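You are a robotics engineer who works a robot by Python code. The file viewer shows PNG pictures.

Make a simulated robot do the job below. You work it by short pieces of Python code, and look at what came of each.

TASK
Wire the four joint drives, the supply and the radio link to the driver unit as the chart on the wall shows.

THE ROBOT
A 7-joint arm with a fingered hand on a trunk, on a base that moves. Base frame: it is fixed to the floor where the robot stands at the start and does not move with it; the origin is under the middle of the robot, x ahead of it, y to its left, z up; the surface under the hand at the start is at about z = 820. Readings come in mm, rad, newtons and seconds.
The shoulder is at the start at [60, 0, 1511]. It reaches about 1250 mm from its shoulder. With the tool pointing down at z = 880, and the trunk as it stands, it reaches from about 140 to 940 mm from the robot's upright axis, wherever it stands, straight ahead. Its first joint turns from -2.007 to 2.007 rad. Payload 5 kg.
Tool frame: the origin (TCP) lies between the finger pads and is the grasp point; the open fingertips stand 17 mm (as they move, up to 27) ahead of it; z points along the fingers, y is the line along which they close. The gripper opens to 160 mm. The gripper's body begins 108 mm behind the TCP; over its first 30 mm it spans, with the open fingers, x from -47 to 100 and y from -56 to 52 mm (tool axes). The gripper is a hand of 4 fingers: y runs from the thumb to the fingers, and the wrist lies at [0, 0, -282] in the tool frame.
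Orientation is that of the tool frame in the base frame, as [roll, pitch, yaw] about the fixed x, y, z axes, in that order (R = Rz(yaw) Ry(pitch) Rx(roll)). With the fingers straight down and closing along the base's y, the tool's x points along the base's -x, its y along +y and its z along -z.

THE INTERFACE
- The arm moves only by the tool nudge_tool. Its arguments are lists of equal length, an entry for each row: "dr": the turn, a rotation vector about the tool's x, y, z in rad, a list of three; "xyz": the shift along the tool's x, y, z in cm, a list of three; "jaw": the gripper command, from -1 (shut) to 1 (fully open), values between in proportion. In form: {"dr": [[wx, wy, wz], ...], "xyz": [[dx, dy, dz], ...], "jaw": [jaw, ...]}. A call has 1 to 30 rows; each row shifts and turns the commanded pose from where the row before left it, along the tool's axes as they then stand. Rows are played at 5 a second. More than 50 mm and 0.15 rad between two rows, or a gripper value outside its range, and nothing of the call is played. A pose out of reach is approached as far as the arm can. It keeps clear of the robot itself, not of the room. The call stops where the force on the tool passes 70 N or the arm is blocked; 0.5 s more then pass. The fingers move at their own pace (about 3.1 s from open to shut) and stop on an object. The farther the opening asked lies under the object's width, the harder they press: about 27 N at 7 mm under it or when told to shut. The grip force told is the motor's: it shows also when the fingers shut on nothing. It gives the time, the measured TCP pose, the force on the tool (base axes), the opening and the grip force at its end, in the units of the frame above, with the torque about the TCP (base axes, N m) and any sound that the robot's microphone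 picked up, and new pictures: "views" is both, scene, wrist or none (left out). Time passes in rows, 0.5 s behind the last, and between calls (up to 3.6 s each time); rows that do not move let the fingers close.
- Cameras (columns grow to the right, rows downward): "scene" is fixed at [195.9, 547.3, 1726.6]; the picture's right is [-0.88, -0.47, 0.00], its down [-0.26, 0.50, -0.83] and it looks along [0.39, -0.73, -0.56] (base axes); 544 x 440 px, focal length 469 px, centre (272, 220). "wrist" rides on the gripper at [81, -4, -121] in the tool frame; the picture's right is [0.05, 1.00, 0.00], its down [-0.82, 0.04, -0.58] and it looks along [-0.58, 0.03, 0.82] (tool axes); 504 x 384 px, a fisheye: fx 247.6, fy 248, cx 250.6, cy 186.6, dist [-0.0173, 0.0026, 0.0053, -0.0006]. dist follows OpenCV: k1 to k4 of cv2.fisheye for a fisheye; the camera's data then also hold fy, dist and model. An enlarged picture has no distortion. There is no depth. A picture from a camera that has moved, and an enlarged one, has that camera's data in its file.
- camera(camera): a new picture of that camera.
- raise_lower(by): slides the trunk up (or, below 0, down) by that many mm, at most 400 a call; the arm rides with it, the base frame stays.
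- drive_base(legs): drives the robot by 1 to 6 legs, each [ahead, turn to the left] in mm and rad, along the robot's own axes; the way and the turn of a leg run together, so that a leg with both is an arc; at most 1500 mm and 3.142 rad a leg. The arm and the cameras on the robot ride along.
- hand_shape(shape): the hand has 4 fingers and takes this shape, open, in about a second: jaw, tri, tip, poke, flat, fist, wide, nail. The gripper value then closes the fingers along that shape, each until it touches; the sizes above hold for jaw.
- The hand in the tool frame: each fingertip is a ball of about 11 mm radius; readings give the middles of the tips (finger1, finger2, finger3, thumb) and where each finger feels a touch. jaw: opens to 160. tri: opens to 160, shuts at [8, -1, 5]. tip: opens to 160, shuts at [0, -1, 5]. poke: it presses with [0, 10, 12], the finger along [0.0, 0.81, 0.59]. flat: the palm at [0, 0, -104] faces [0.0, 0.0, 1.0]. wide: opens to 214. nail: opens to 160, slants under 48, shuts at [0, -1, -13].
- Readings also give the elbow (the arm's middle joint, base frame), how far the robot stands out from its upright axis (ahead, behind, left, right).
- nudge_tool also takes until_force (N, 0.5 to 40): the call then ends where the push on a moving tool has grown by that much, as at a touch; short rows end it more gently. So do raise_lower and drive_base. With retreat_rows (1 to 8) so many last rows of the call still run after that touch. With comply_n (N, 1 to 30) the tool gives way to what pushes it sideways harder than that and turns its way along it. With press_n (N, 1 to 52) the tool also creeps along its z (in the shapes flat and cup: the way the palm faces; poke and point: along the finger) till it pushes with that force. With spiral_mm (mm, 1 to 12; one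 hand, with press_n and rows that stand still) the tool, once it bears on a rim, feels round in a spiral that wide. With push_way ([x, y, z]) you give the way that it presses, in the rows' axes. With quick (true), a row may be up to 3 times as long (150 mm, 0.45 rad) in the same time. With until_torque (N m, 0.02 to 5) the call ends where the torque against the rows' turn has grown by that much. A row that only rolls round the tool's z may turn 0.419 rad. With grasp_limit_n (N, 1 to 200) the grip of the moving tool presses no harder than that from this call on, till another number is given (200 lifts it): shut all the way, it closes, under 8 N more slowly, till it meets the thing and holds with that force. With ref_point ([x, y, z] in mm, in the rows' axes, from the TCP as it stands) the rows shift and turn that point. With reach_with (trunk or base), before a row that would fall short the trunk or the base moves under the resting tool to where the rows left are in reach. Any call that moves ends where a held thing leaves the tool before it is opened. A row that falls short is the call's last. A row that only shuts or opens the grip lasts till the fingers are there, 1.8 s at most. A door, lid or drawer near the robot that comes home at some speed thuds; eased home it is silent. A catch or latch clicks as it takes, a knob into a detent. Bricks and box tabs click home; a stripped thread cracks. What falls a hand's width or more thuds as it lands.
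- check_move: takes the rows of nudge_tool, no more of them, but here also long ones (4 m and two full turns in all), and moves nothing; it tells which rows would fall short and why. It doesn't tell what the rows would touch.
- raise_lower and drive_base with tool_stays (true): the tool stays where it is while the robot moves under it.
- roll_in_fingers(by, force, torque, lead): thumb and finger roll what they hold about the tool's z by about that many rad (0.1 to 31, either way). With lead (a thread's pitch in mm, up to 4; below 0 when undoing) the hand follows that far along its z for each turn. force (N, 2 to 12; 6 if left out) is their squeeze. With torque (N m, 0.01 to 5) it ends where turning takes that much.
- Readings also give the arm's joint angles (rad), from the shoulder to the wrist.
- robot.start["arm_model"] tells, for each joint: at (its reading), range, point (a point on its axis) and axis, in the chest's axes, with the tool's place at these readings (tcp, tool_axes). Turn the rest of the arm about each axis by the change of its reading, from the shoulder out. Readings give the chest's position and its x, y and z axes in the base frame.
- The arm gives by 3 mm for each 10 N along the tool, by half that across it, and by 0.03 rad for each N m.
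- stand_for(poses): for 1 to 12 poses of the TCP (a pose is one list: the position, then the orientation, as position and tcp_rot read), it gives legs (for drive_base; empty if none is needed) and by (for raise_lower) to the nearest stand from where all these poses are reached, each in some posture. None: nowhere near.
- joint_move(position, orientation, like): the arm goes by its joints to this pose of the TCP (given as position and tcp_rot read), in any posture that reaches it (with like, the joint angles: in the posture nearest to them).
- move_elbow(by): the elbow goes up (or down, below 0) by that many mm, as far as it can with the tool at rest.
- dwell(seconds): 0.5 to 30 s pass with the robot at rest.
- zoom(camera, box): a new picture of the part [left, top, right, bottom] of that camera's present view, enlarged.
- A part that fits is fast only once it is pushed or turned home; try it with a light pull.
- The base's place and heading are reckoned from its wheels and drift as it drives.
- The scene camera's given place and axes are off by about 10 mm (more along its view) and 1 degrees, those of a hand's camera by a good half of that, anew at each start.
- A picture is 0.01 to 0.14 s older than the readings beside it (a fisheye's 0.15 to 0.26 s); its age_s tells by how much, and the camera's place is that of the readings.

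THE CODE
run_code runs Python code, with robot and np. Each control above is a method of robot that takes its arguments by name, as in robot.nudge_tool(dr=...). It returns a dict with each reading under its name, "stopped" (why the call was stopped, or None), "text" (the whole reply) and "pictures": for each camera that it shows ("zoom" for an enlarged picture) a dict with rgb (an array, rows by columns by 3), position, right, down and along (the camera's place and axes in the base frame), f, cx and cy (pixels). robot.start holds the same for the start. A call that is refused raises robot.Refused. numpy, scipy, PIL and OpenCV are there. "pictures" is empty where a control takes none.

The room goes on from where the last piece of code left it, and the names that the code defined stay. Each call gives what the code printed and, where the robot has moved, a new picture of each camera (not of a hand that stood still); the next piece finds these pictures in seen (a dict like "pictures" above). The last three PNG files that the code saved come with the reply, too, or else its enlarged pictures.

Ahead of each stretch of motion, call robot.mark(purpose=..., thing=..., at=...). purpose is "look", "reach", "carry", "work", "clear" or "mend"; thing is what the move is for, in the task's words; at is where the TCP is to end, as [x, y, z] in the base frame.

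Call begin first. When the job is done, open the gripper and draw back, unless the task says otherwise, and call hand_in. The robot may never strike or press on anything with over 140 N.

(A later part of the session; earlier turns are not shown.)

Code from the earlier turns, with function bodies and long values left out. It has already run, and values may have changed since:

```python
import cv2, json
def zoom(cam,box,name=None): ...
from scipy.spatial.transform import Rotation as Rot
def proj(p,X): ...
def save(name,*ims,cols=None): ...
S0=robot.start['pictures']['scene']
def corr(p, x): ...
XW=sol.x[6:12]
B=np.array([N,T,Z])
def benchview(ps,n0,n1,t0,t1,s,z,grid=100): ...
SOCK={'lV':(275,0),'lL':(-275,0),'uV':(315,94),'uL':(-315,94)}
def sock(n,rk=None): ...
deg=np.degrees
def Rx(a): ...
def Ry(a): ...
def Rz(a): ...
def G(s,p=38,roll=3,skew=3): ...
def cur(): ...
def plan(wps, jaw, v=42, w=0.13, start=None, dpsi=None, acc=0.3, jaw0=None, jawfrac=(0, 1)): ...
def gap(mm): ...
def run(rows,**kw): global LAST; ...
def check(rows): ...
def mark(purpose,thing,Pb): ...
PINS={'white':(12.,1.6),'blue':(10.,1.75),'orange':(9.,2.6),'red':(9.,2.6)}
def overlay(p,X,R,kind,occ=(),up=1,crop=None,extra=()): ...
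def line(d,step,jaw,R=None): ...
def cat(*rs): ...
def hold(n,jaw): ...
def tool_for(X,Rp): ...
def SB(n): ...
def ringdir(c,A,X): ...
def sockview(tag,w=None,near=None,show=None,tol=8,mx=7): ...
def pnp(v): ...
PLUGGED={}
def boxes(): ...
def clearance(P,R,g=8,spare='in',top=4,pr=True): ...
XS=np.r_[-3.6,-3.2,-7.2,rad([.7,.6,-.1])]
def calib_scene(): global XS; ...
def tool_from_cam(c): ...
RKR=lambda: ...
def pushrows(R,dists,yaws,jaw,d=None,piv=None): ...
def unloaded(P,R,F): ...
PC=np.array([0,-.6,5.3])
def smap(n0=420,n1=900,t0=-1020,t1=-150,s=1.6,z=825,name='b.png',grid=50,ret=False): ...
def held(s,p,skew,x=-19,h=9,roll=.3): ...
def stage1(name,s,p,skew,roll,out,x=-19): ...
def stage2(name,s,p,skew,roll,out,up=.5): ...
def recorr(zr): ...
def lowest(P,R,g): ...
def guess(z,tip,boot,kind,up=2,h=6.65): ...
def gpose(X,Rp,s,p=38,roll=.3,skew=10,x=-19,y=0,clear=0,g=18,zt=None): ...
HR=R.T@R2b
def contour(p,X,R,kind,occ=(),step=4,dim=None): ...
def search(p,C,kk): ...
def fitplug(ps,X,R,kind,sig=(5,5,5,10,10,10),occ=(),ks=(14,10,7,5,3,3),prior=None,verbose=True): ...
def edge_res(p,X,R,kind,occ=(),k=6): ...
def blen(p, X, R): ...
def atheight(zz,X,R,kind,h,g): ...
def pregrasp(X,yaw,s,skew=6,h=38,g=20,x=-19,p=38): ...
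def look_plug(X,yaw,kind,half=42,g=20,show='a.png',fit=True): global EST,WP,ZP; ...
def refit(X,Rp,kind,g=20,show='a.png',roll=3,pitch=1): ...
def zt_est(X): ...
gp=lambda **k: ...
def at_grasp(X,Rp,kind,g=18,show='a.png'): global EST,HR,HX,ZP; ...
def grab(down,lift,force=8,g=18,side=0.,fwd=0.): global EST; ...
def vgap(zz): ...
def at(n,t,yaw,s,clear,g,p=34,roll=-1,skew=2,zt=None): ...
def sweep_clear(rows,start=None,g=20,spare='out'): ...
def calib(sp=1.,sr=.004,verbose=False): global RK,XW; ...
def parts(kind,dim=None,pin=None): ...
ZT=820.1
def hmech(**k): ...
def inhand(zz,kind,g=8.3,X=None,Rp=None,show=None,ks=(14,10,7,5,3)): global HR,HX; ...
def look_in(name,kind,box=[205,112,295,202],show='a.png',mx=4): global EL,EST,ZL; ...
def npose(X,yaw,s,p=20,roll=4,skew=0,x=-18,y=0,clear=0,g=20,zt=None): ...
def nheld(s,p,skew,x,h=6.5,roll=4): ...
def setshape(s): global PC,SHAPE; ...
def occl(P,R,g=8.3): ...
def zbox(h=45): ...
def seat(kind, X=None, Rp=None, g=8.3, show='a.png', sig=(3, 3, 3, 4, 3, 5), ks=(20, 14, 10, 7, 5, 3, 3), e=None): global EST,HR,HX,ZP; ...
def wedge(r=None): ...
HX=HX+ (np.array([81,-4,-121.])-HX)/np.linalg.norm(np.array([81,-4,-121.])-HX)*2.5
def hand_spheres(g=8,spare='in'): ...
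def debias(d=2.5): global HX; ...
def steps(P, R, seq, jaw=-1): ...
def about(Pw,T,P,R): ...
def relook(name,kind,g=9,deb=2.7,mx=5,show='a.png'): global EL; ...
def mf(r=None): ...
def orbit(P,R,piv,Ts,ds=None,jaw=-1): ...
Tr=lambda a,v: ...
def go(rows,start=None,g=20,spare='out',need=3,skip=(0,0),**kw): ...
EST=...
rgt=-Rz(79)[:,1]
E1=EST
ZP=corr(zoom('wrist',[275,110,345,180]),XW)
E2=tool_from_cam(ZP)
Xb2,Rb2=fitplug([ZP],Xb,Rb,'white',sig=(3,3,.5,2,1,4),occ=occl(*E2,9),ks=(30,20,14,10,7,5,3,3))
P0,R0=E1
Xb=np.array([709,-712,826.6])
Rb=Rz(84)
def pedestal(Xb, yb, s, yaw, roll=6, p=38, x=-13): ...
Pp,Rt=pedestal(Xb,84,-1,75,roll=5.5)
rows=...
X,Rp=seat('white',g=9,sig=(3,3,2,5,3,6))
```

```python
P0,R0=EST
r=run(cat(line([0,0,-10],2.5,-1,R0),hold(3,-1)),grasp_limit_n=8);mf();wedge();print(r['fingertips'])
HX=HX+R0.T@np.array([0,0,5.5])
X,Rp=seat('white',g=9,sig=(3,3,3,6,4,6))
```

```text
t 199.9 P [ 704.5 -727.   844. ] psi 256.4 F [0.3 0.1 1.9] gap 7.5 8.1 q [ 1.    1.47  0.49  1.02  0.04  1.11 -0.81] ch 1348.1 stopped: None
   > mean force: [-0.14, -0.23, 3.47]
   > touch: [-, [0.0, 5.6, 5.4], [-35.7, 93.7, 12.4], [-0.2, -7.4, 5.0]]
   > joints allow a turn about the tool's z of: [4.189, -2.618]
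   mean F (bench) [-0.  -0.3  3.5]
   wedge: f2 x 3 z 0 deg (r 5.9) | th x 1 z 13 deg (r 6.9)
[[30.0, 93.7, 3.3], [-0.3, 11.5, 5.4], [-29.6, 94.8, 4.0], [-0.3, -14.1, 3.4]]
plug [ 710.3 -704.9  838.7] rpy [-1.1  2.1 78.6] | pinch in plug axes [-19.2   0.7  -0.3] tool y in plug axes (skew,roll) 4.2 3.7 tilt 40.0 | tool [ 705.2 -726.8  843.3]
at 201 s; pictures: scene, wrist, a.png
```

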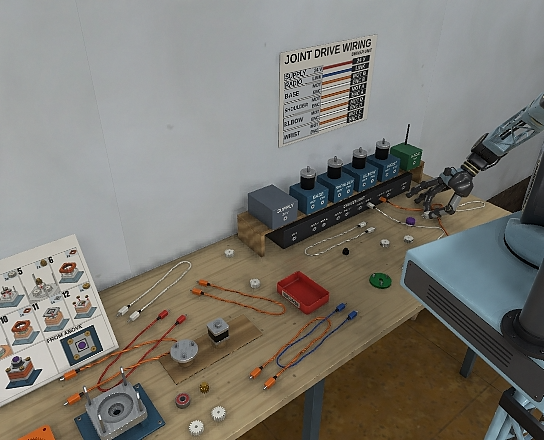

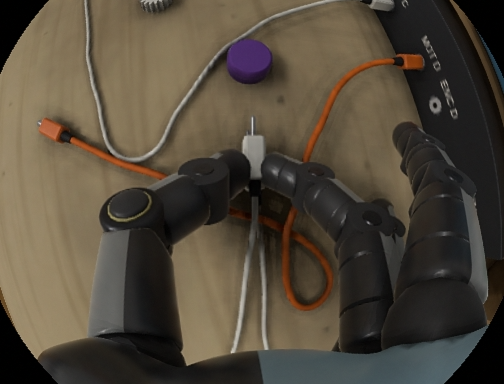

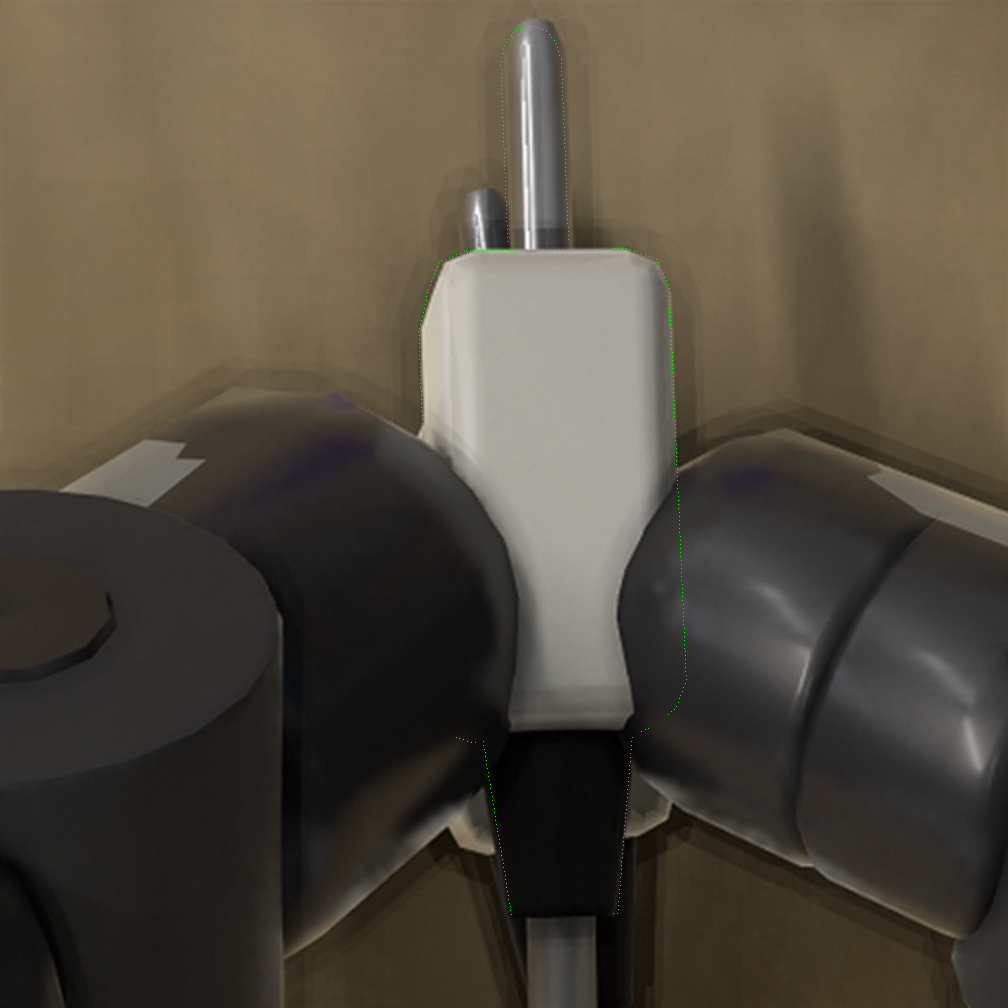

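```python
P0,R0=EST
mark('carry','white cable plug to ENC D',SB('lDE')+[-40,0,8])
r=run(cat(line([2,0,26],7,-1,R0),hold(2,-1)),grasp_limit_n=14);mf();wedge();print(r['fingertips'])
X,Rp=seat('white',g=6,sig=(3,3,3,6,4,6))
```

```text
t 202.7 P [ 706.9 -727.   869.1] psi 256.6 F [ 0.9  0.1 -0.6] gap 4.3 6.1 q [ 1.    1.43  0.49  1.05  0.04  1.12 -0.8 ] ch 1348.2 stopped: None
   > mean force: [-0.34, -0.03, 0.45]
   > touch: [-, [0.2, 6.7, 5.1], -, [0.5, -7.3, 4.6]]
   > joints allow a turn about the tool's z of: [4.189, -2.618]
   mean F (bench) [-0.3 -0.2  0.5]
   wedge: f2 x 5 z -1 deg (r 5.3) | th x 4 z 10 deg (r 6.5)
[[30.0, 93.7, 3.3], [-0.3, 12.0, 5.2], [-30.1, 94.6, 5.6], [0.1, -13.7, 3.5]]
plug [ 711.3 -704.7  863.9] rpy [-0.1  0.9 78.4] | pinch in plug axes [-19.9   1.   -0.1] tool y in plug axes (skew,roll) 3.6 4.7 tilt 38.9 | tool [ 705.7 -727.2  868.3]
at 203 s; pictures: scene, wrist, a.png
```

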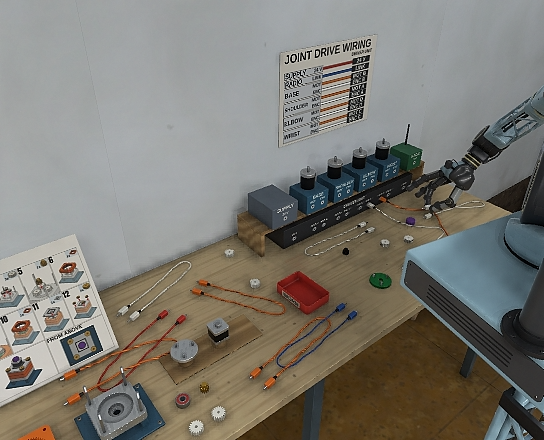

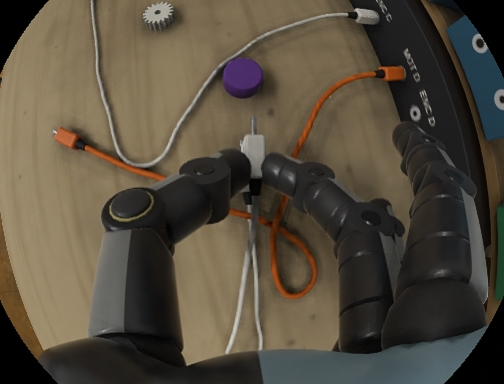

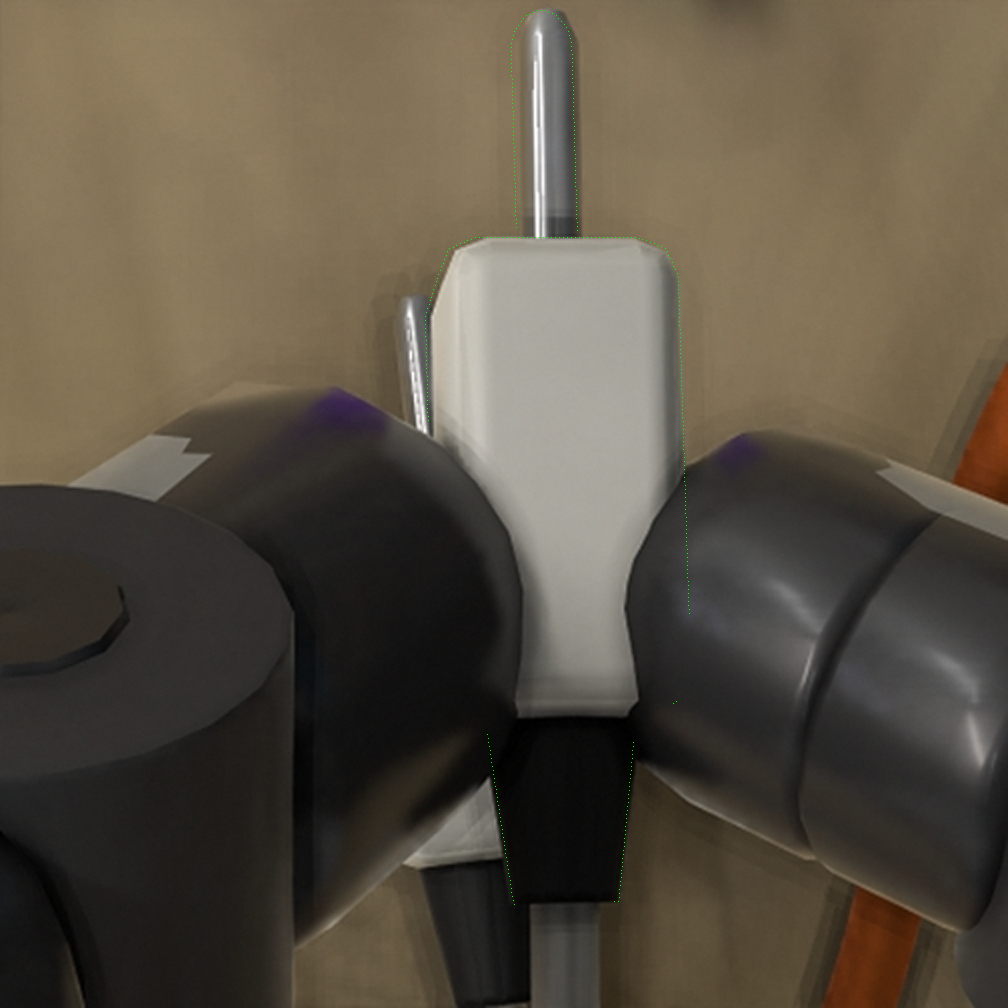

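```python
HALF={'lCE':8.0,'lDM':8.3}
_boxes=boxes
def boxes():
    bx=_boxes()
    for k in PLUGGED:
        t,z_=SOCK[k];h=HALF.get(k,7.)*.93;bx['P'+k]=((-26,0),(t-h,t+h),(z_-h,z_+h))
    return bx
def prein(name,kind,s,yaw,troll,out):
    # plug yaw (s-signed, deg), tool roll (finger side up, deg), pin tip 'out' mm before the face
    yy=HR[1];inroll=deg(np.arctan2(yy[2],abs(yy[1])))
    Rt=RKR()@Rz(s*yaw)@Rx(s*(troll-inroll));Xt=SB(name)-Rt[:,0]*PINS[kind][0]-out*RKR()[:,0]
    return tool_for(Xt,Rt)
for tr in(3,6,9):
  for yw,o in((1,-4),(2,-9),(4,-14)):
    print(tr,yw,o,end='');clearance(*prein('lDE','white',-1,yw,tr,o),5,top=5)
Pt,Rt=prein('lDE','white',-1,1,5,8)
P0,R0=EST
mark('carry','white cable plug to ENC D',Pt)
rows=plan([(P0+[28,8,20],Rz(-32)@R0),(Pt+[-45,0,28],Rz(12)@Rt),(Pt+[-14,0,5],Rt),(Pt,Rt)],-1,start=(P0,R0),v=28,w=.12)
sweep_clear(rows,EST,5,'in');c=check(rows)
```

```text
3 1 -4   clear: sparenail/table -1.4, spare/table 1.6, th/PlDM 2.7, sparenail/driver 3.0, th/BlDM 3.0
3 2 -9   clear: sparenail/table -1.4, th/PlDM -0.8, sparenail/driver -0.3, spare/table 1.6, spare/driver 1.7
3 4 -14   clear: th/PlDM -4.5, sparenail/driver -1.7, sparenail/table -1.4, spare/driver -0.0, th/BlDM 1.3
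6 1 -4   clear: th/BlDM 1.8, th/PlDM 2.3, sparenail/driver 3.0, sparenail/table 3.9, spare/driver 5.1
6 2 -9   clear: th/PlDM -1.7, sparenail/driver -0.3, th/BlDM 1.2, spare/driver 1.7, sparenail/table 3.9
6 4 -14   clear: th/PlDM -5.7, sparenail/driver -1.8, spare/driver -0.1, th/BlDM -0.0, thnail/driver 2.9
9 1 -4   clear: th/BlDM 0.3, th/PlDM 2.1, sparenail/driver 2.9, spare/driver 5.0, thnail/table 6.2
9 2 -9   clear: th/PlDM -2.4, sparenail/driver -0.3, th/BlDM -0.2, spare/driver 1.6, thnail/table 6.2
9 4 -14   clear: th/PlDM -6.8, sparenail/driver -1.9, th/BlDM -1.3, spare/driver -0.2, thnail/driver 3.0
path clearance [24, 27, 32, 37, 41, 42, 42, 40, 38, 35, 32, 24, 12, 5, 2]
15 rows: every row is in reach
fingertips at the last pose, as now bent (base frame): [[445.0, -1071.0, 874.0], [465.0, -990.0, 846.0], [403.0, -1052.0, 835.0], [476.0, -967.0, 846.0]]
at 203 s; pictures: scene, wrist
```

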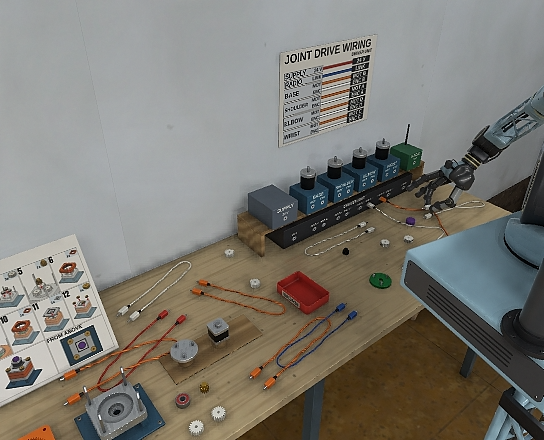

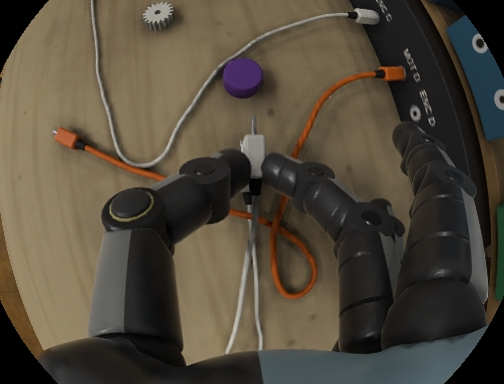

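```python
Pt,Rt=prein('lDE','white',-1,0.5,4,8)
rows=plan([(P0+[28,8,20],Rz(-32)@R0),(Pt+[-45,0,30],Rz(12)@Rt),(Pt+[-14,0,7],Rt),(Pt,Rt)],-1,start=(P0,R0),v=28,w=.12)
r=go(cat(rows,hold(2,-1)),start=EST,g=5,spare='in',need=0);mf();wedge();print(r['fingertips'])
X,Rp=relook('lDE','white',g=5,deb=0)
```

```text
path clearance [24, 27, 32, 37, 41, 42, 42, 40, 38, 35, 31, 25, 13, 4, 0, 0, 0]
t 206.3 P [ 829.4 -699.9  850. ] psi 177.1 F [-0.4 -0.1 -0.2] gap 2.6 6.1 q [ 1.08  1.4   0.73  1.6   0.57 -0.2  -0.22] ch 1348.4 stopped: None
   > mean force: [0.4, -0.25, -0.37]
   > touch: [-, [-0.2, 7.8, 6.3], -, [-0.1, -5.3, 4.2]]
   > joints allow a turn about the tool's z of: [2.443, -5.934]
   mean F (bench) [ 0.5 -0.1 -0.4]
   wedge: f2 x 1 z 15 deg (r 4.3) | th x -1 z 5 deg (r 8.4)
[[30.3, 94.7, 4.2], [-0.3, 12.0, 5.2], [-30.1, 92.6, 5.1], [0.1, -13.7, 3.5]]
pnp ['lCM', 'lDE', 'lL'] cost 1.1 shift [ 1.5 -0.1 -0.7] turn [0.11 0.   0.06]
plug [ 852.7 -701.3  846. ] rpy [-1.  -1.1 -0.8] | pinch in plug axes [-20.2   1.3   0.1] tool y in plug axes (skew,roll) 3.5 3.0 tilt 38.1 | tool [ 829.1 -699.7  849.8]
tip-socket [-6.  -0.3  1.9] face gap 19.9
at 206 s; pictures: scene, wrist, a.png
```

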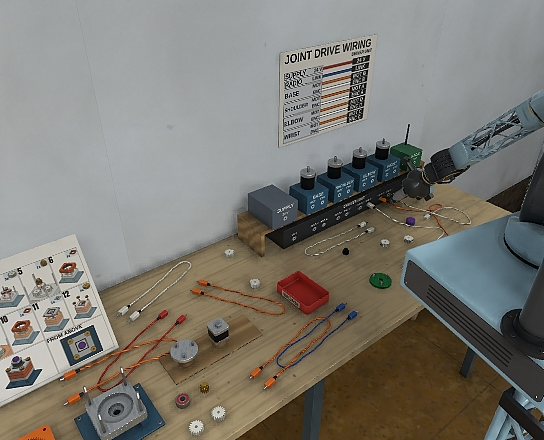

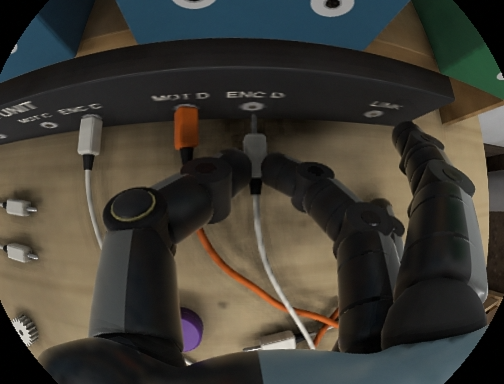

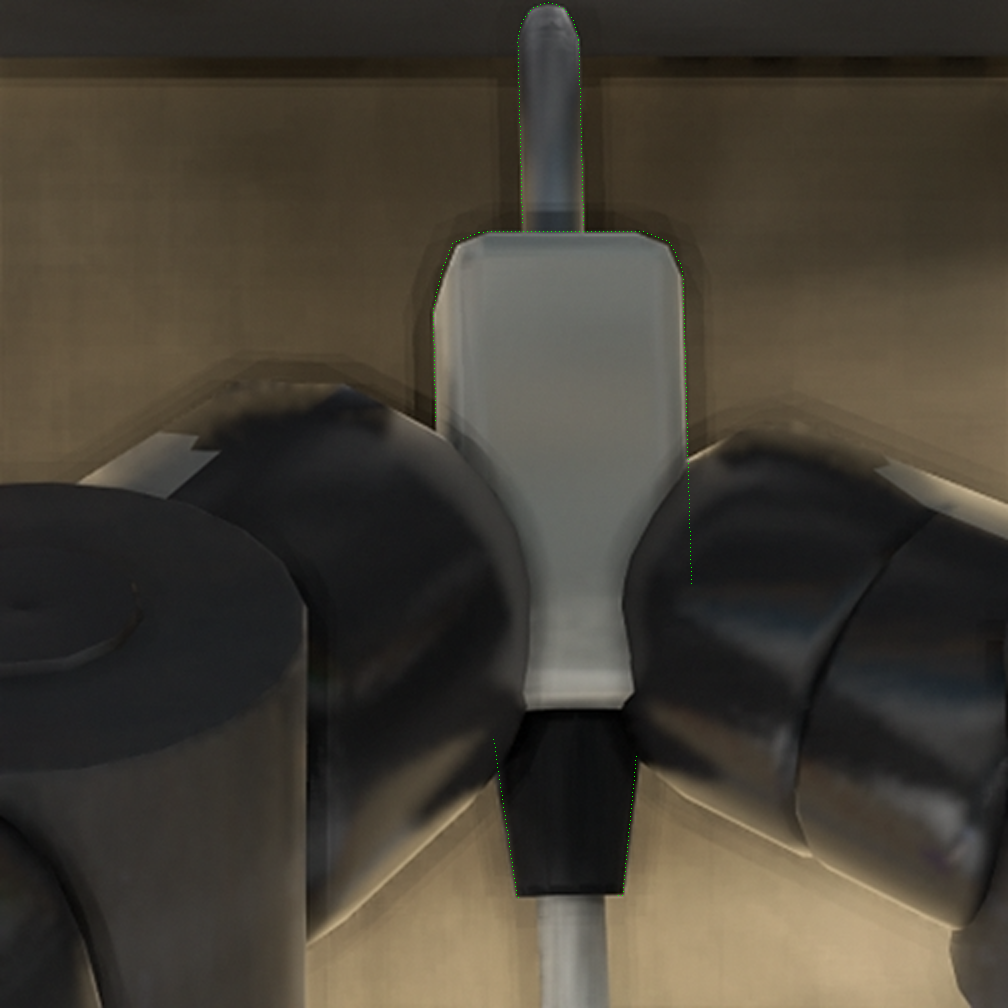

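```python
def sceneat(name,h=20,up=2):
    c=corr(S0,XS);uv=proj(c,sock(name))
    z=corr(zoom('scene',[int(uv[0]-h),int(uv[1]-h*.8),int(uv[0]+h*1.3),int(uv[1]+h)]),XS);return z
z=sceneat('lDE');im=overlay(z,X,Rp,'white',up=2,extra=[SB('lDE'),SB('lCM')]);save('a.png',im);print(Pt)
```

```text
[ 827.4 -699.7  848.4]
at 206 s; pictures: a.png
```

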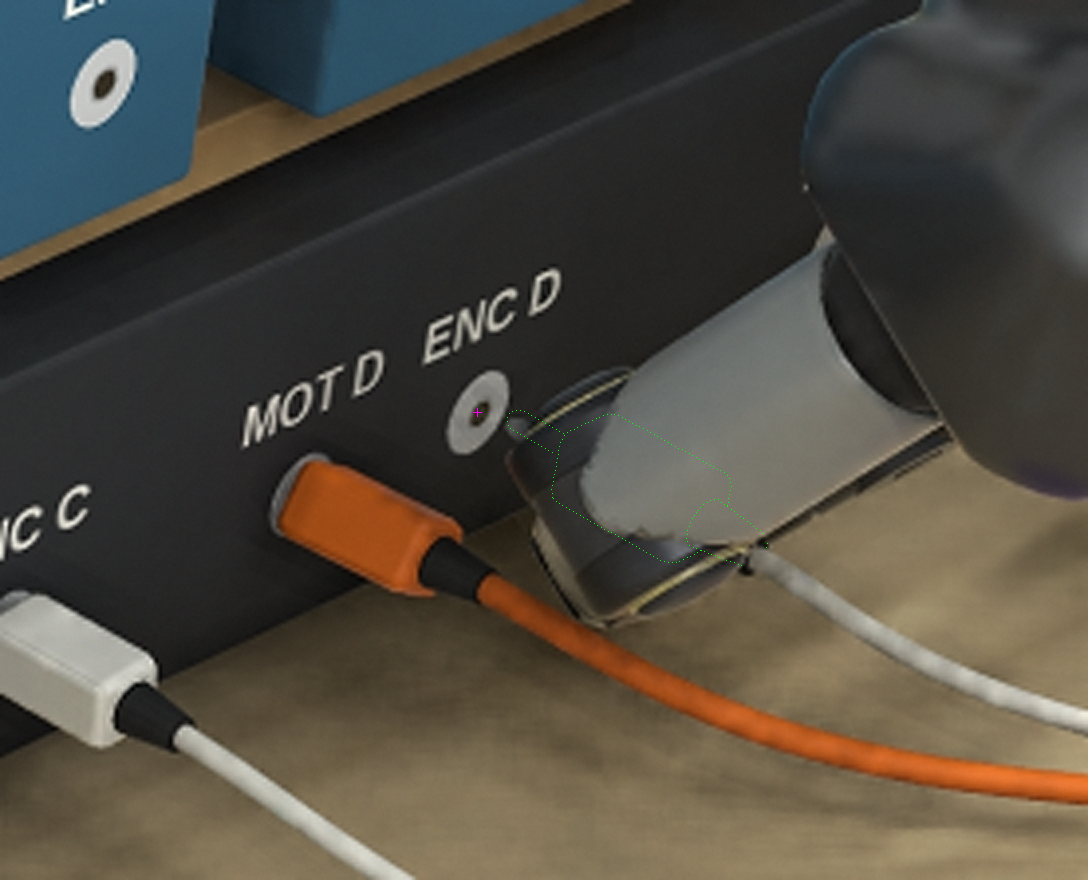

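```python
P0,R0=EST
a,P1,R1=steps(P0,R0,[([1.5,.15,-.55],None),([1.5,.15,-.55],None),([1.5,0,0],None)]+[([1.2,0,0],None)]*6)
mark('work','white plug into ENC D',P1+[8,0,0])
r=run(cat(a,hold(2,-1)),grasp_limit_n=20,until_force=4);mf();wedge();print(r['fingertips'])
X,Rp=relook('lDE','white',g=5,deb=0)
```

```text
t 208.7 P [ 839.7 -699.5  847.9] psi 177.1 F [-4.5 -0.2  0.6] gap 3.6 19.9 q [ 1.06  1.4   0.71  1.58  0.58 -0.2  -0.21] ch 1348.4 stopped: None
   > mean force: [-2.82, 1.26, 0.01]
   > touch: [-, [-0.4, 6.5, 5.6], -, [-0.3, -5.7, 4.7]]
   > joints allow a turn about the tool's z of: [2.443, -5.934]
   mean F (bench) [-3.1 -0.   0. ]
   wedge: f2 x -8 z 16 deg (r 5.1) | th x 1 z 10 deg (r 7.4)
[[29.2, 93.9, 5.2], [0.3, 11.4, 4.2], [-30.8, 95.9, 5.0], [-0.4, -13.0, 3.4]]
pnp ['lL', 'uWE'] cost 0.4 shift [-0.5 -0.7 -0.4] turn [ 0.02  0.11 -0.01]
plug [ 862.6 -701.2  844.9] rpy [-0.4 -0.7 -0.1] | pinch in plug axes [-19.5   1.5  -0.4] tool y in plug axes (skew,roll) 4.2 3.8 tilt 38.4 | tool [ 839.7 -699.8  848.4]
tip-socket [ 3.9 -0.1  0.8] face gap 10.0
at 209 s; pictures: scene, wrist, a.png
```

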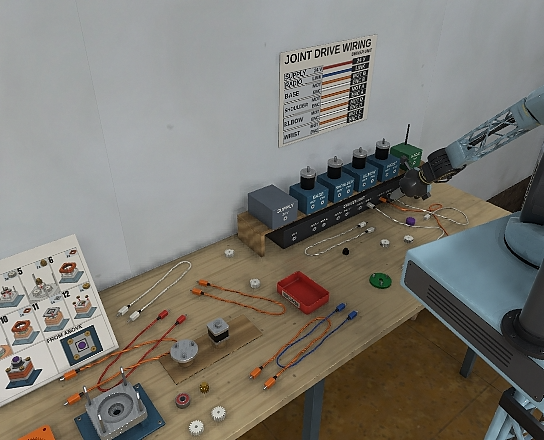

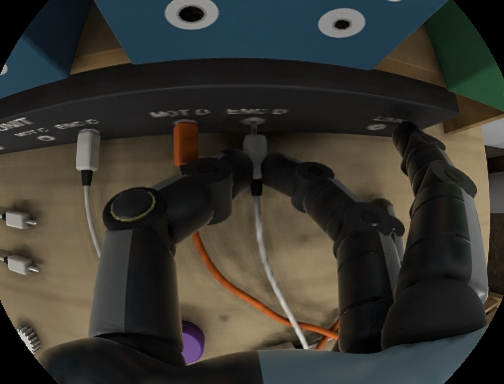

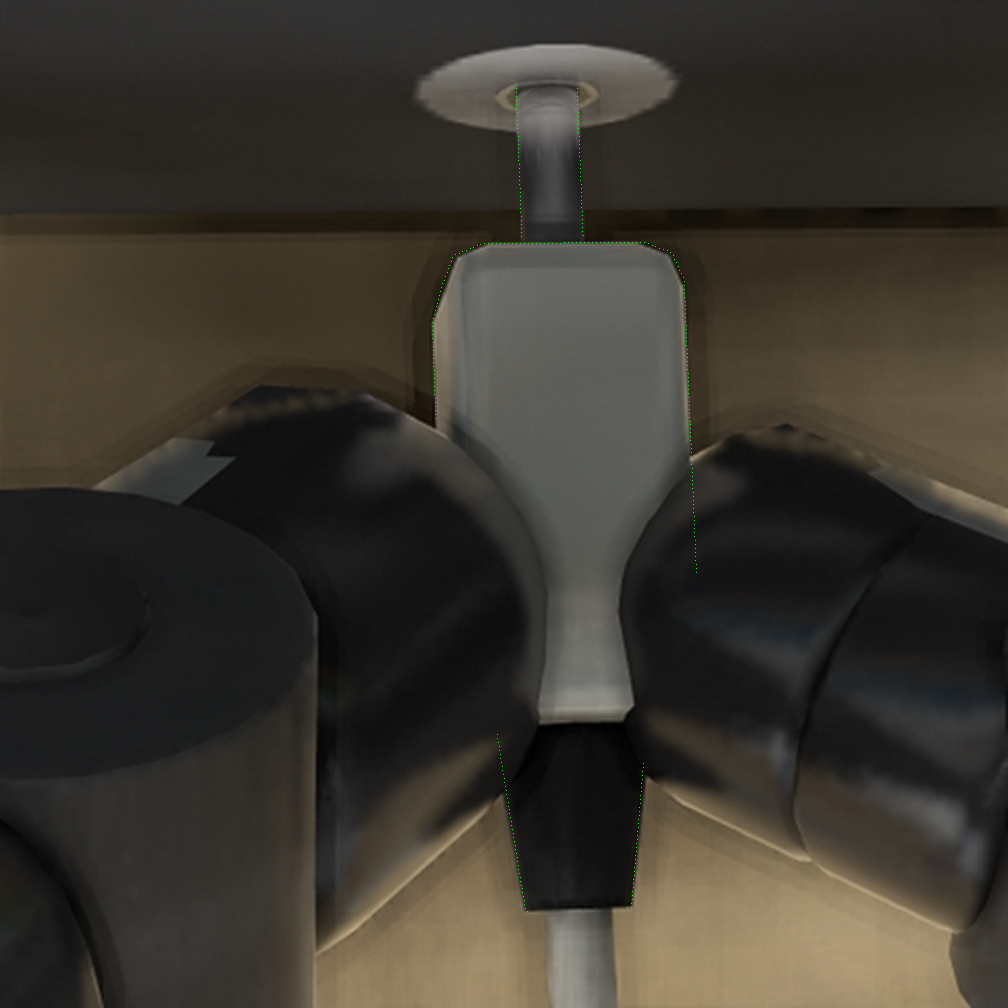

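```python
P0,R0=EST
a,P1,R1=steps(P0,R0,[([1.3,0,0],Rz(-.35))]*10)
r=run(cat(a,hold(2,-1)));mf();wedge();print(r['fingertips'],B@np.array(r['ft_torque']))
X,Rp=relook('lDE','white',g=4,deb=0)
```

```text
t 211.2 P [ 849.2 -698.9  847.9] psi 173.8 F [-9.5  1.2 -0.1] gap 4.0 20.0 q [ 1.03  1.4   0.72  1.57  0.61 -0.25 -0.18] ch 1348.4 stopped: None
   > mean force: [-8.6, 4.94, 0.91]
   > touch: [[38.6, 92.9, 9.9], [-0.3, 7.8, 5.2], -, [-0.1, -6.3, 4.5]]
   > joints allow a turn about the tool's z of: [2.094, -6.109]
   > heard: snap
   mean F (bench) [-9.9  1.   0.9]
   wedge: f2 x -9 z 16 deg (r 3.8) | th x 5 z 18 deg (r 5.6)
[[31.0, 94.7, 3.8], [0.3, 11.4, 4.2], [-30.8, 95.9, 5.0], [-0.6, -11.6, 2.8]] [0.1 0.  0. ]
pnp ['lL', 'uWE'] cost 0.6 shift [ 0.2 -0.9 -0. ] turn [ 0.12  0.1  -0.06]
plug [ 871.9 -700.3  848. ] rpy [-1.7  0.2 -0.9] | pinch in plug axes [-19.5   1.4  -3.1] tool y in plug axes (skew,roll) 6.8 2.5 tilt 38.9 | tool [ 849.1 -698.6  849. ]
tip-socket [13.3  0.6  3.6] face gap 0.6
at 211 s; pictures: scene, wrist, a.png
```

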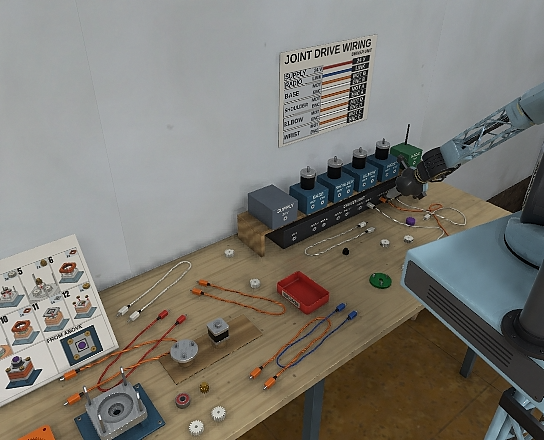

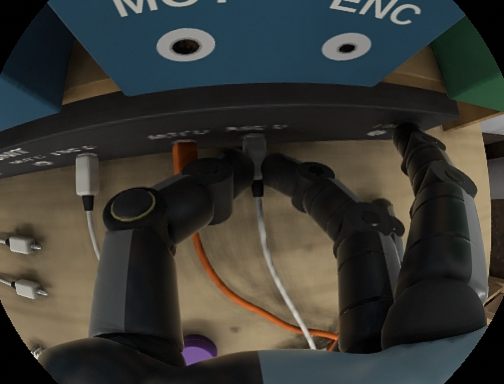

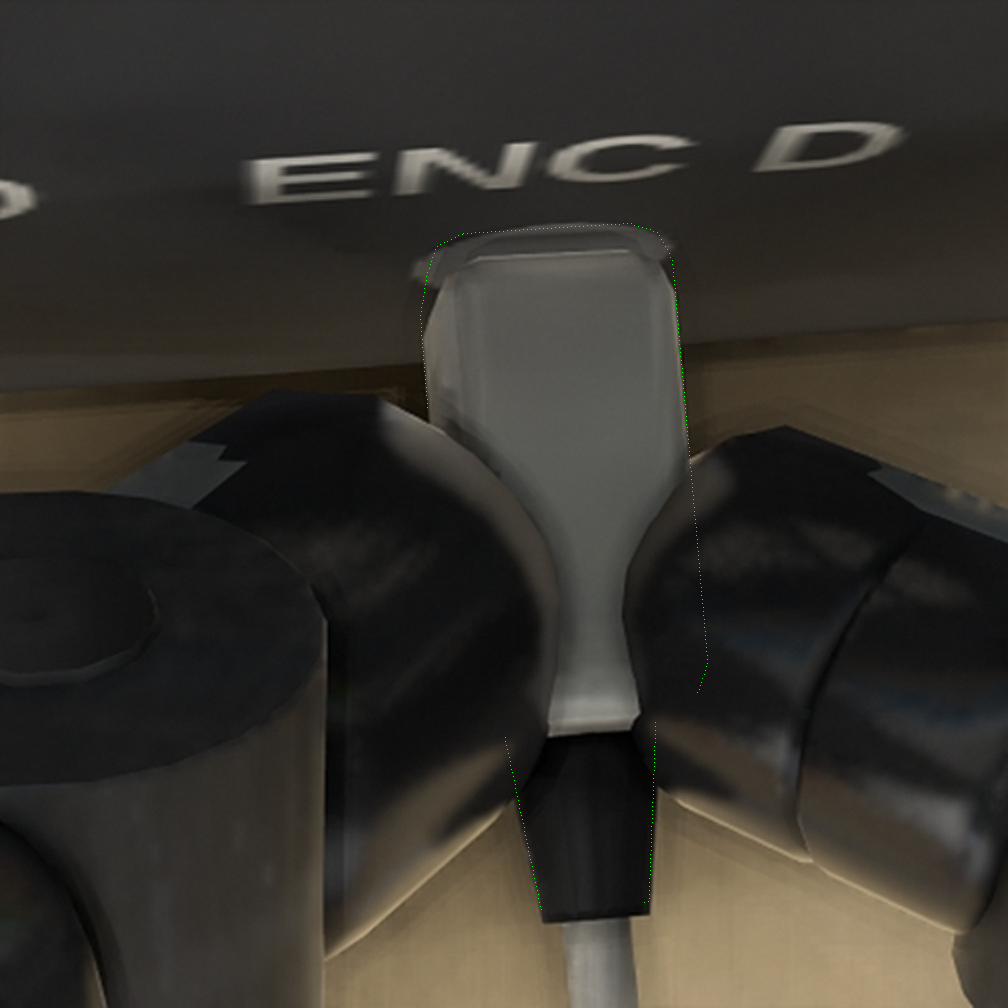

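```python
zs=[zoom('wrist',b) for b in([65,135,110,180],[163,122,208,167],[232,118,277,163])]
save('a.png',*zs)
```

```text
at 211 s; pictures: a.png
```

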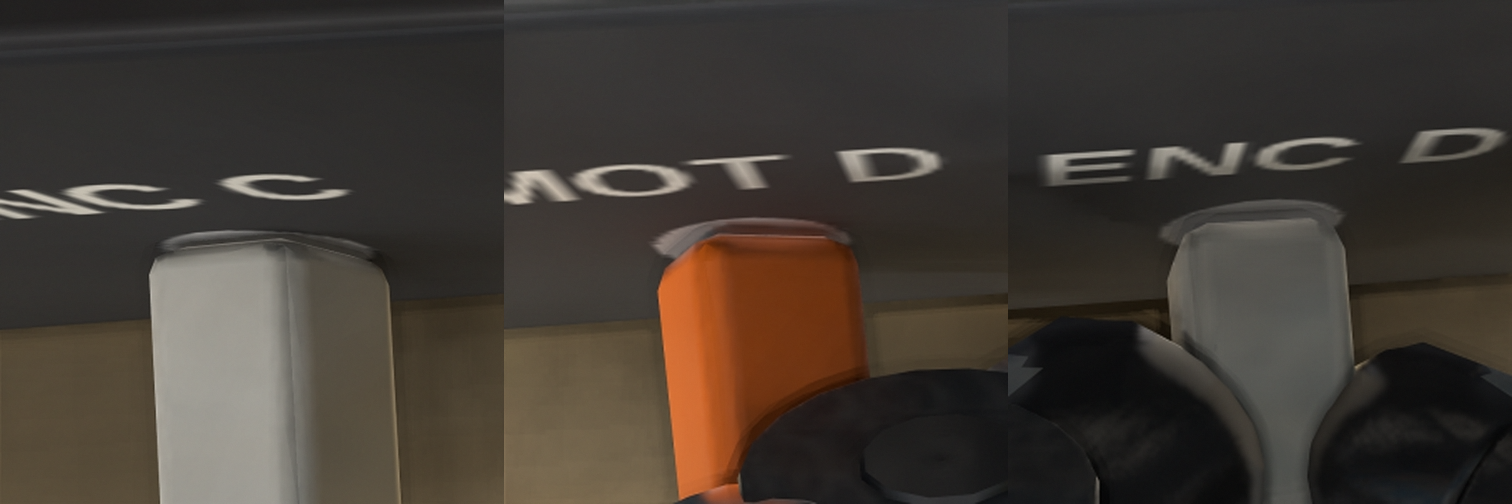

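```python
P0,R0=cur()
a,P1,R1=steps(P0,R0,[([1.1,-.2,-.2],Rz(-.4))]*2)
r=run(cat(a,hold(2,-1)));mf();z1=zoom('wrist',[232,118,277,163])
r=run(cat(line([-10,0,0],2.5,-1,R1),hold(2,-1)));mf();wedge();z2=zoom('wrist',[232,118,277,163])
save('a.png',zs[2],z1,z2)
```

```text
t 212.1 P [ 849.8 -699.1  847.8] psi 173.1 F [-14.5   3.1   2.9] gap 4.5 19.8 q [ 1.03  1.4   0.72  1.57  0.62 -0.26 -0.17] ch 1349.3 stopped: None
   > mean force: [-12.37, 8.98, 2.16]
   > touch: [-, [-0.1, 6.7, 5.1], -, [-0.1, -5.7, 4.2]]
   > joints allow a turn about the tool's z of: [2.094, -6.109]
   mean F (bench) [-15.    3.1   2.2]
t 213.7 P [ 848.6 -699.3  848.4] psi 173.0 F [7.9 0.6 2.9] gap 4.1 20.3 q [ 1.04  1.41  0.73  1.58  0.6  -0.27 -0.17] ch 1347.7 stopped: None
   > mean force: [5.19, -2.41, 2.35]
   > touch: [-, [-0.2, 6.8, 5.0], -, [0.1, -6.9, 3.6]]
   > joints allow a turn about the tool's z of: [2.094, -5.934]
   mean F (bench) [ 5.7 -0.1  2.4]
   wedge: f2 x -6 z -8 deg (r 5.0) | th x 8 z 10 deg (r 4.8)
at 214 s; pictures: scene, wrist, a.png
```

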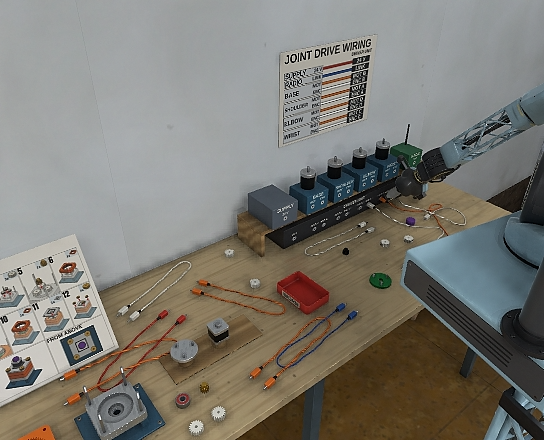

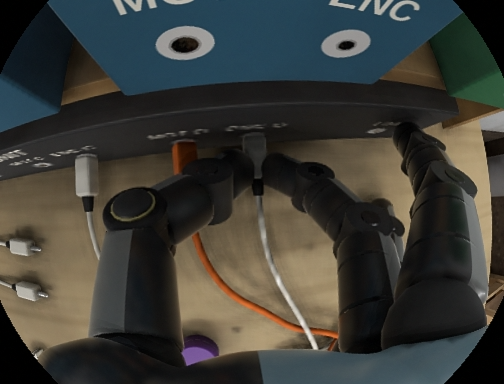

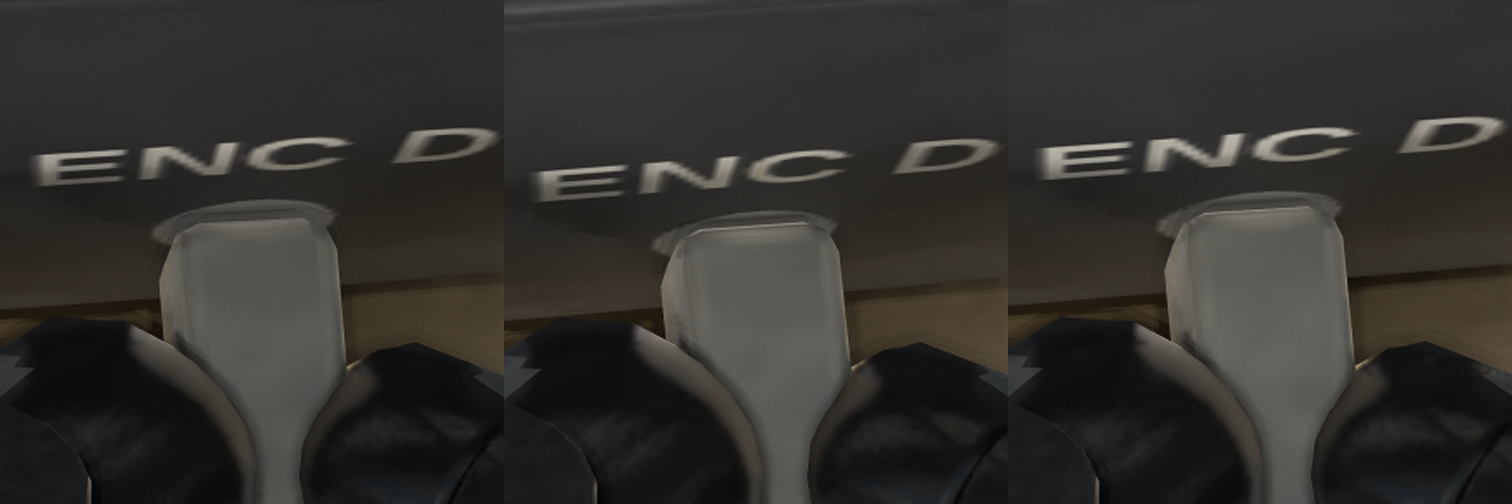

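```python
PLUGGED['lDE']='W3';HALF['lDE']=6.8
P0,R0=cur()
Pr=P0+[-55,0,75]
mark('clear','white plug in ENC D',Pr)
rows=cat(line([2.2,-1,1],3,gap(16),R0),line([0,-.7,2],3,gap(16),R0),plan([(P0+[-5,-1.5,22],None),(Pr,Rz(15)@R0)],gap(18),start=(P0+[1,-1.5,3],R0),v=30))
r=go(rows,g=16,spare='in',need=2,skip=(5,0))
ps=smap(420,1000,-300,620,1.0,name=None,ret=True)
save('b.png',benchview(ps,420,1000,-300,620,1.9,825,grid=50))
ps=smap(420,900,-1000,-200,1.0,name=None,ret=True)
save('a.png',benchview(ps,420,900,-1000,-200,1.9,825,grid=50))
```

```text
path clearance [-7, -5, -2, -1, 5, 14, 23, 28]
t 215.7 P [ 792.9 -697.9  923. ] psi 187.9 F [ 0.7  0.3 -0.1] gap 18.4 0.2 q [ 1.12  1.22  0.67  1.69  0.54  0.01 -0.26] ch 1347.7 stopped: None
   > joints allow a turn about the tool's z of: [5.585, -6.109]
at 216 s; pictures: scene, wrist, b.png, a.png
```

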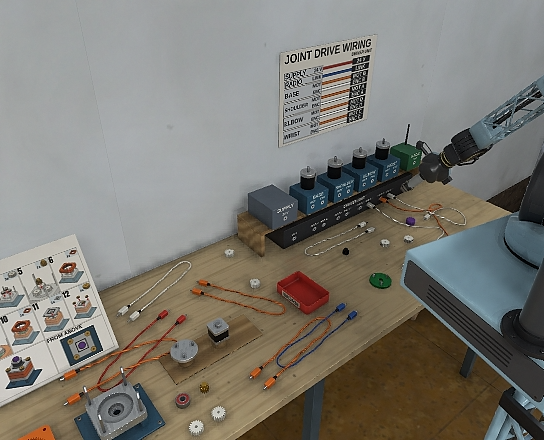

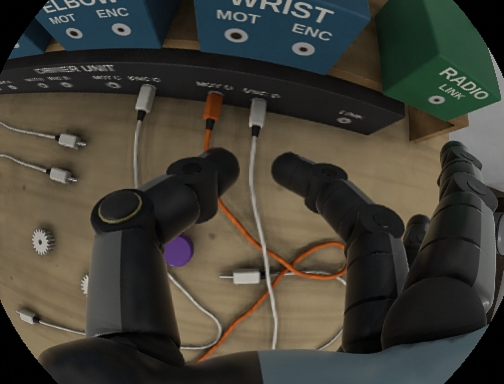

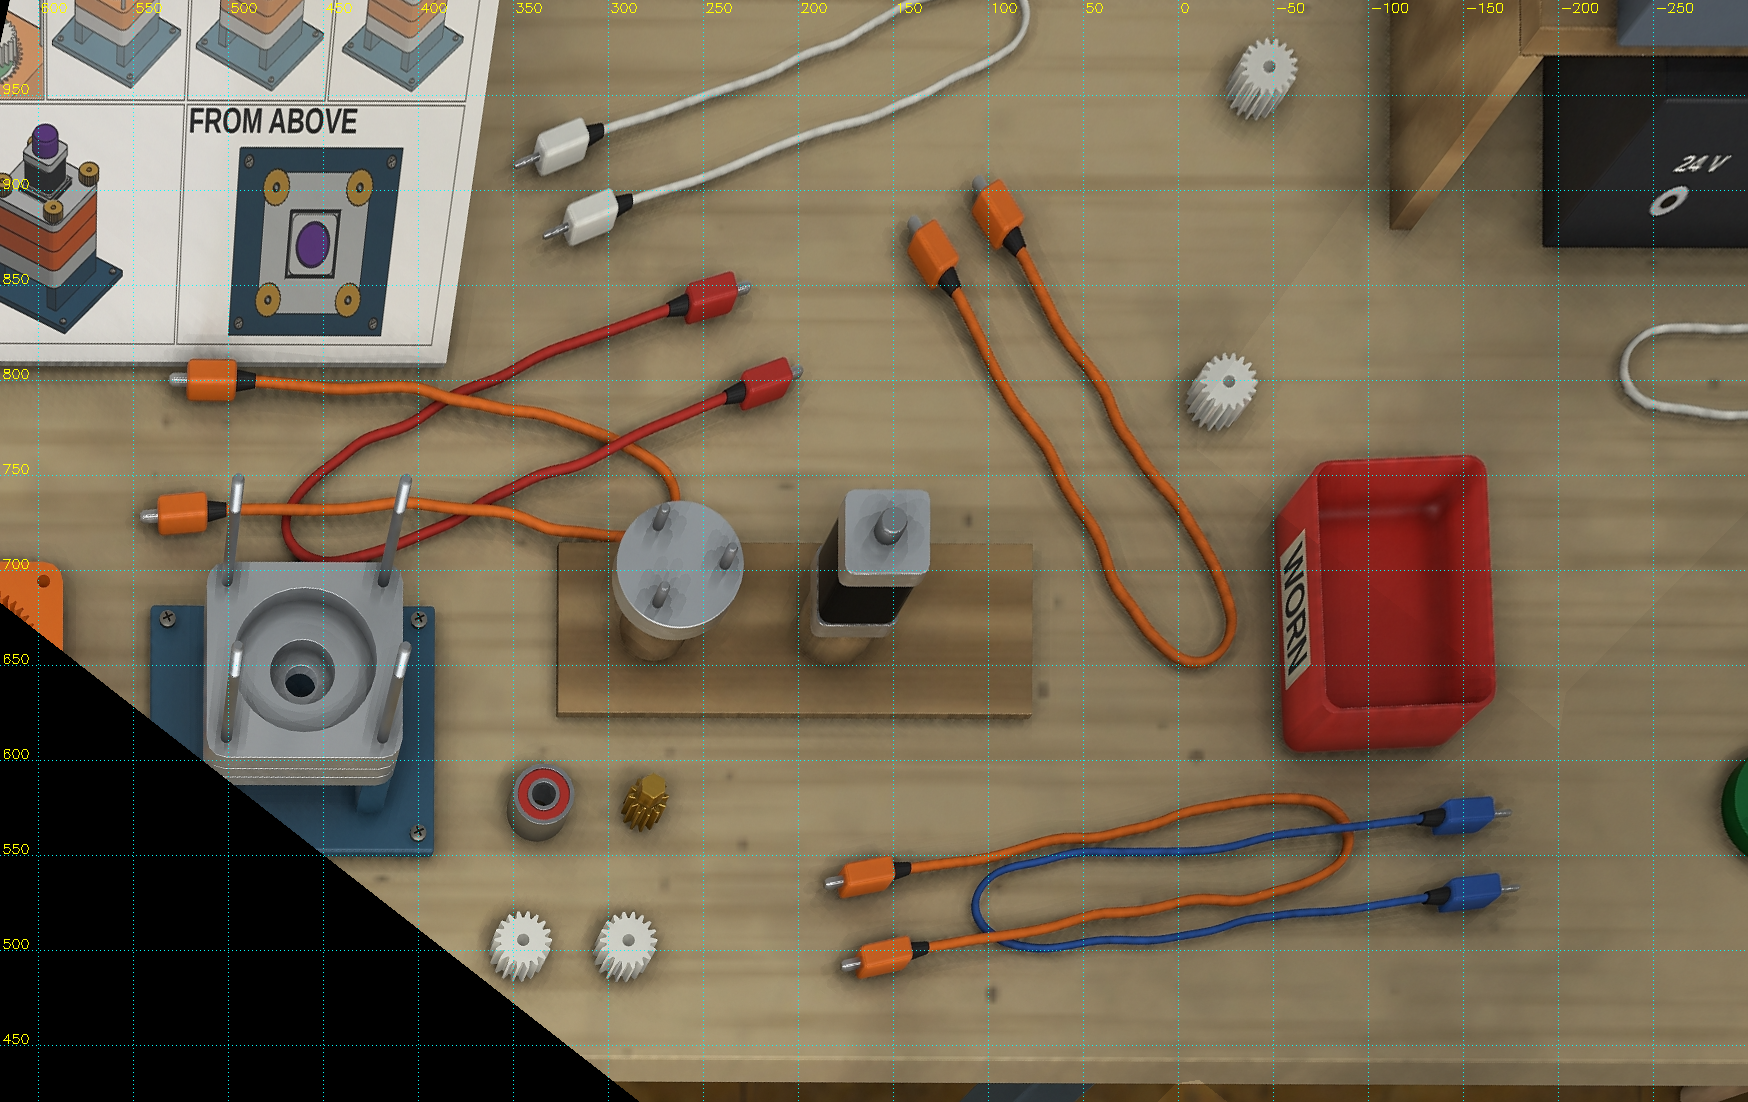

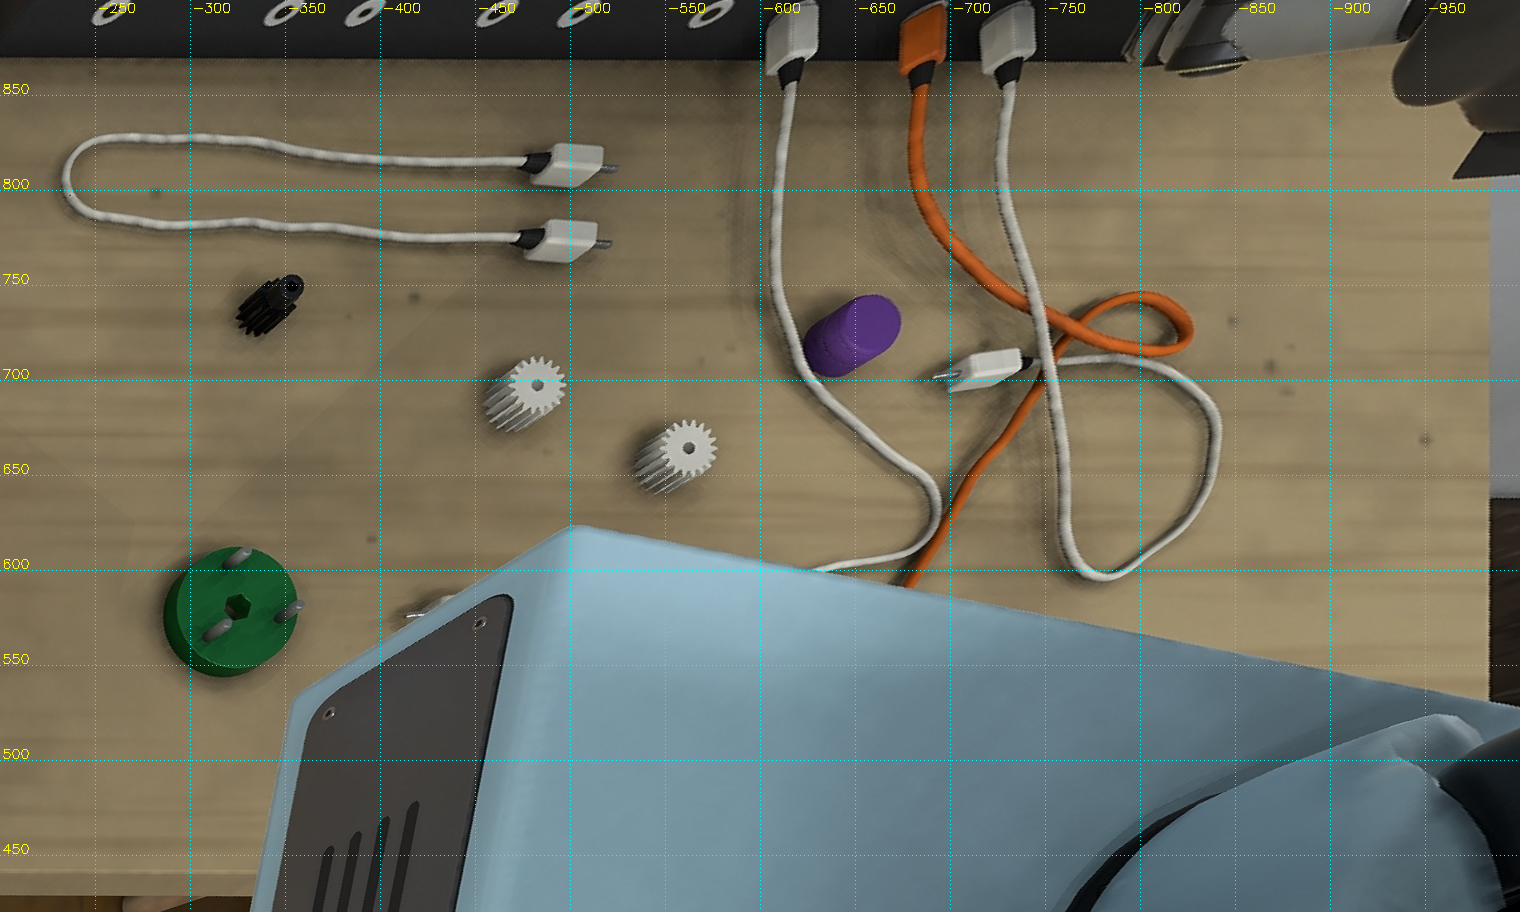

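```python
P,R=pregrasp(np.array([873,134.]),30,-1,skew=8,h=48,x=-19)
mark('reach','orange cable plug for MOT C',P)
P0,R0=cur()
rows=plan([([765,-560,985],None),([790,-100,985],None),(P+[-8,-8,25],R),(P,R)],gap(19),v=46)
r=go(rows,g=20,need=10)
z=corr(zoom('wrist',[185,85,335,215]),XW);EST=tool_from_cam(z);ZP=z;save('a.png',cv2.resize(z['rgb'],None,fx=2,fy=2))
```

```text
path clearance [44, 49, 58, 68, 69, 66, 63, 60, 56, 52, 49, 45, 41, 35, 31, 24, 26, 60, 77, 83, 62, 49]
t 220.5 P [853.4 122.8 893.4] psi 201.9 F [0.4 0.2 0.6] gap 19.2 0.1 q [ 0.16  1.54  1.06  1.88  0.66 -0.95  0.04] ch 1345.1 stopped: None
   > joints allow a turn about the tool's z of: [1.047, -6.283]
at 220 s; pictures: scene, wrist, a.png
```

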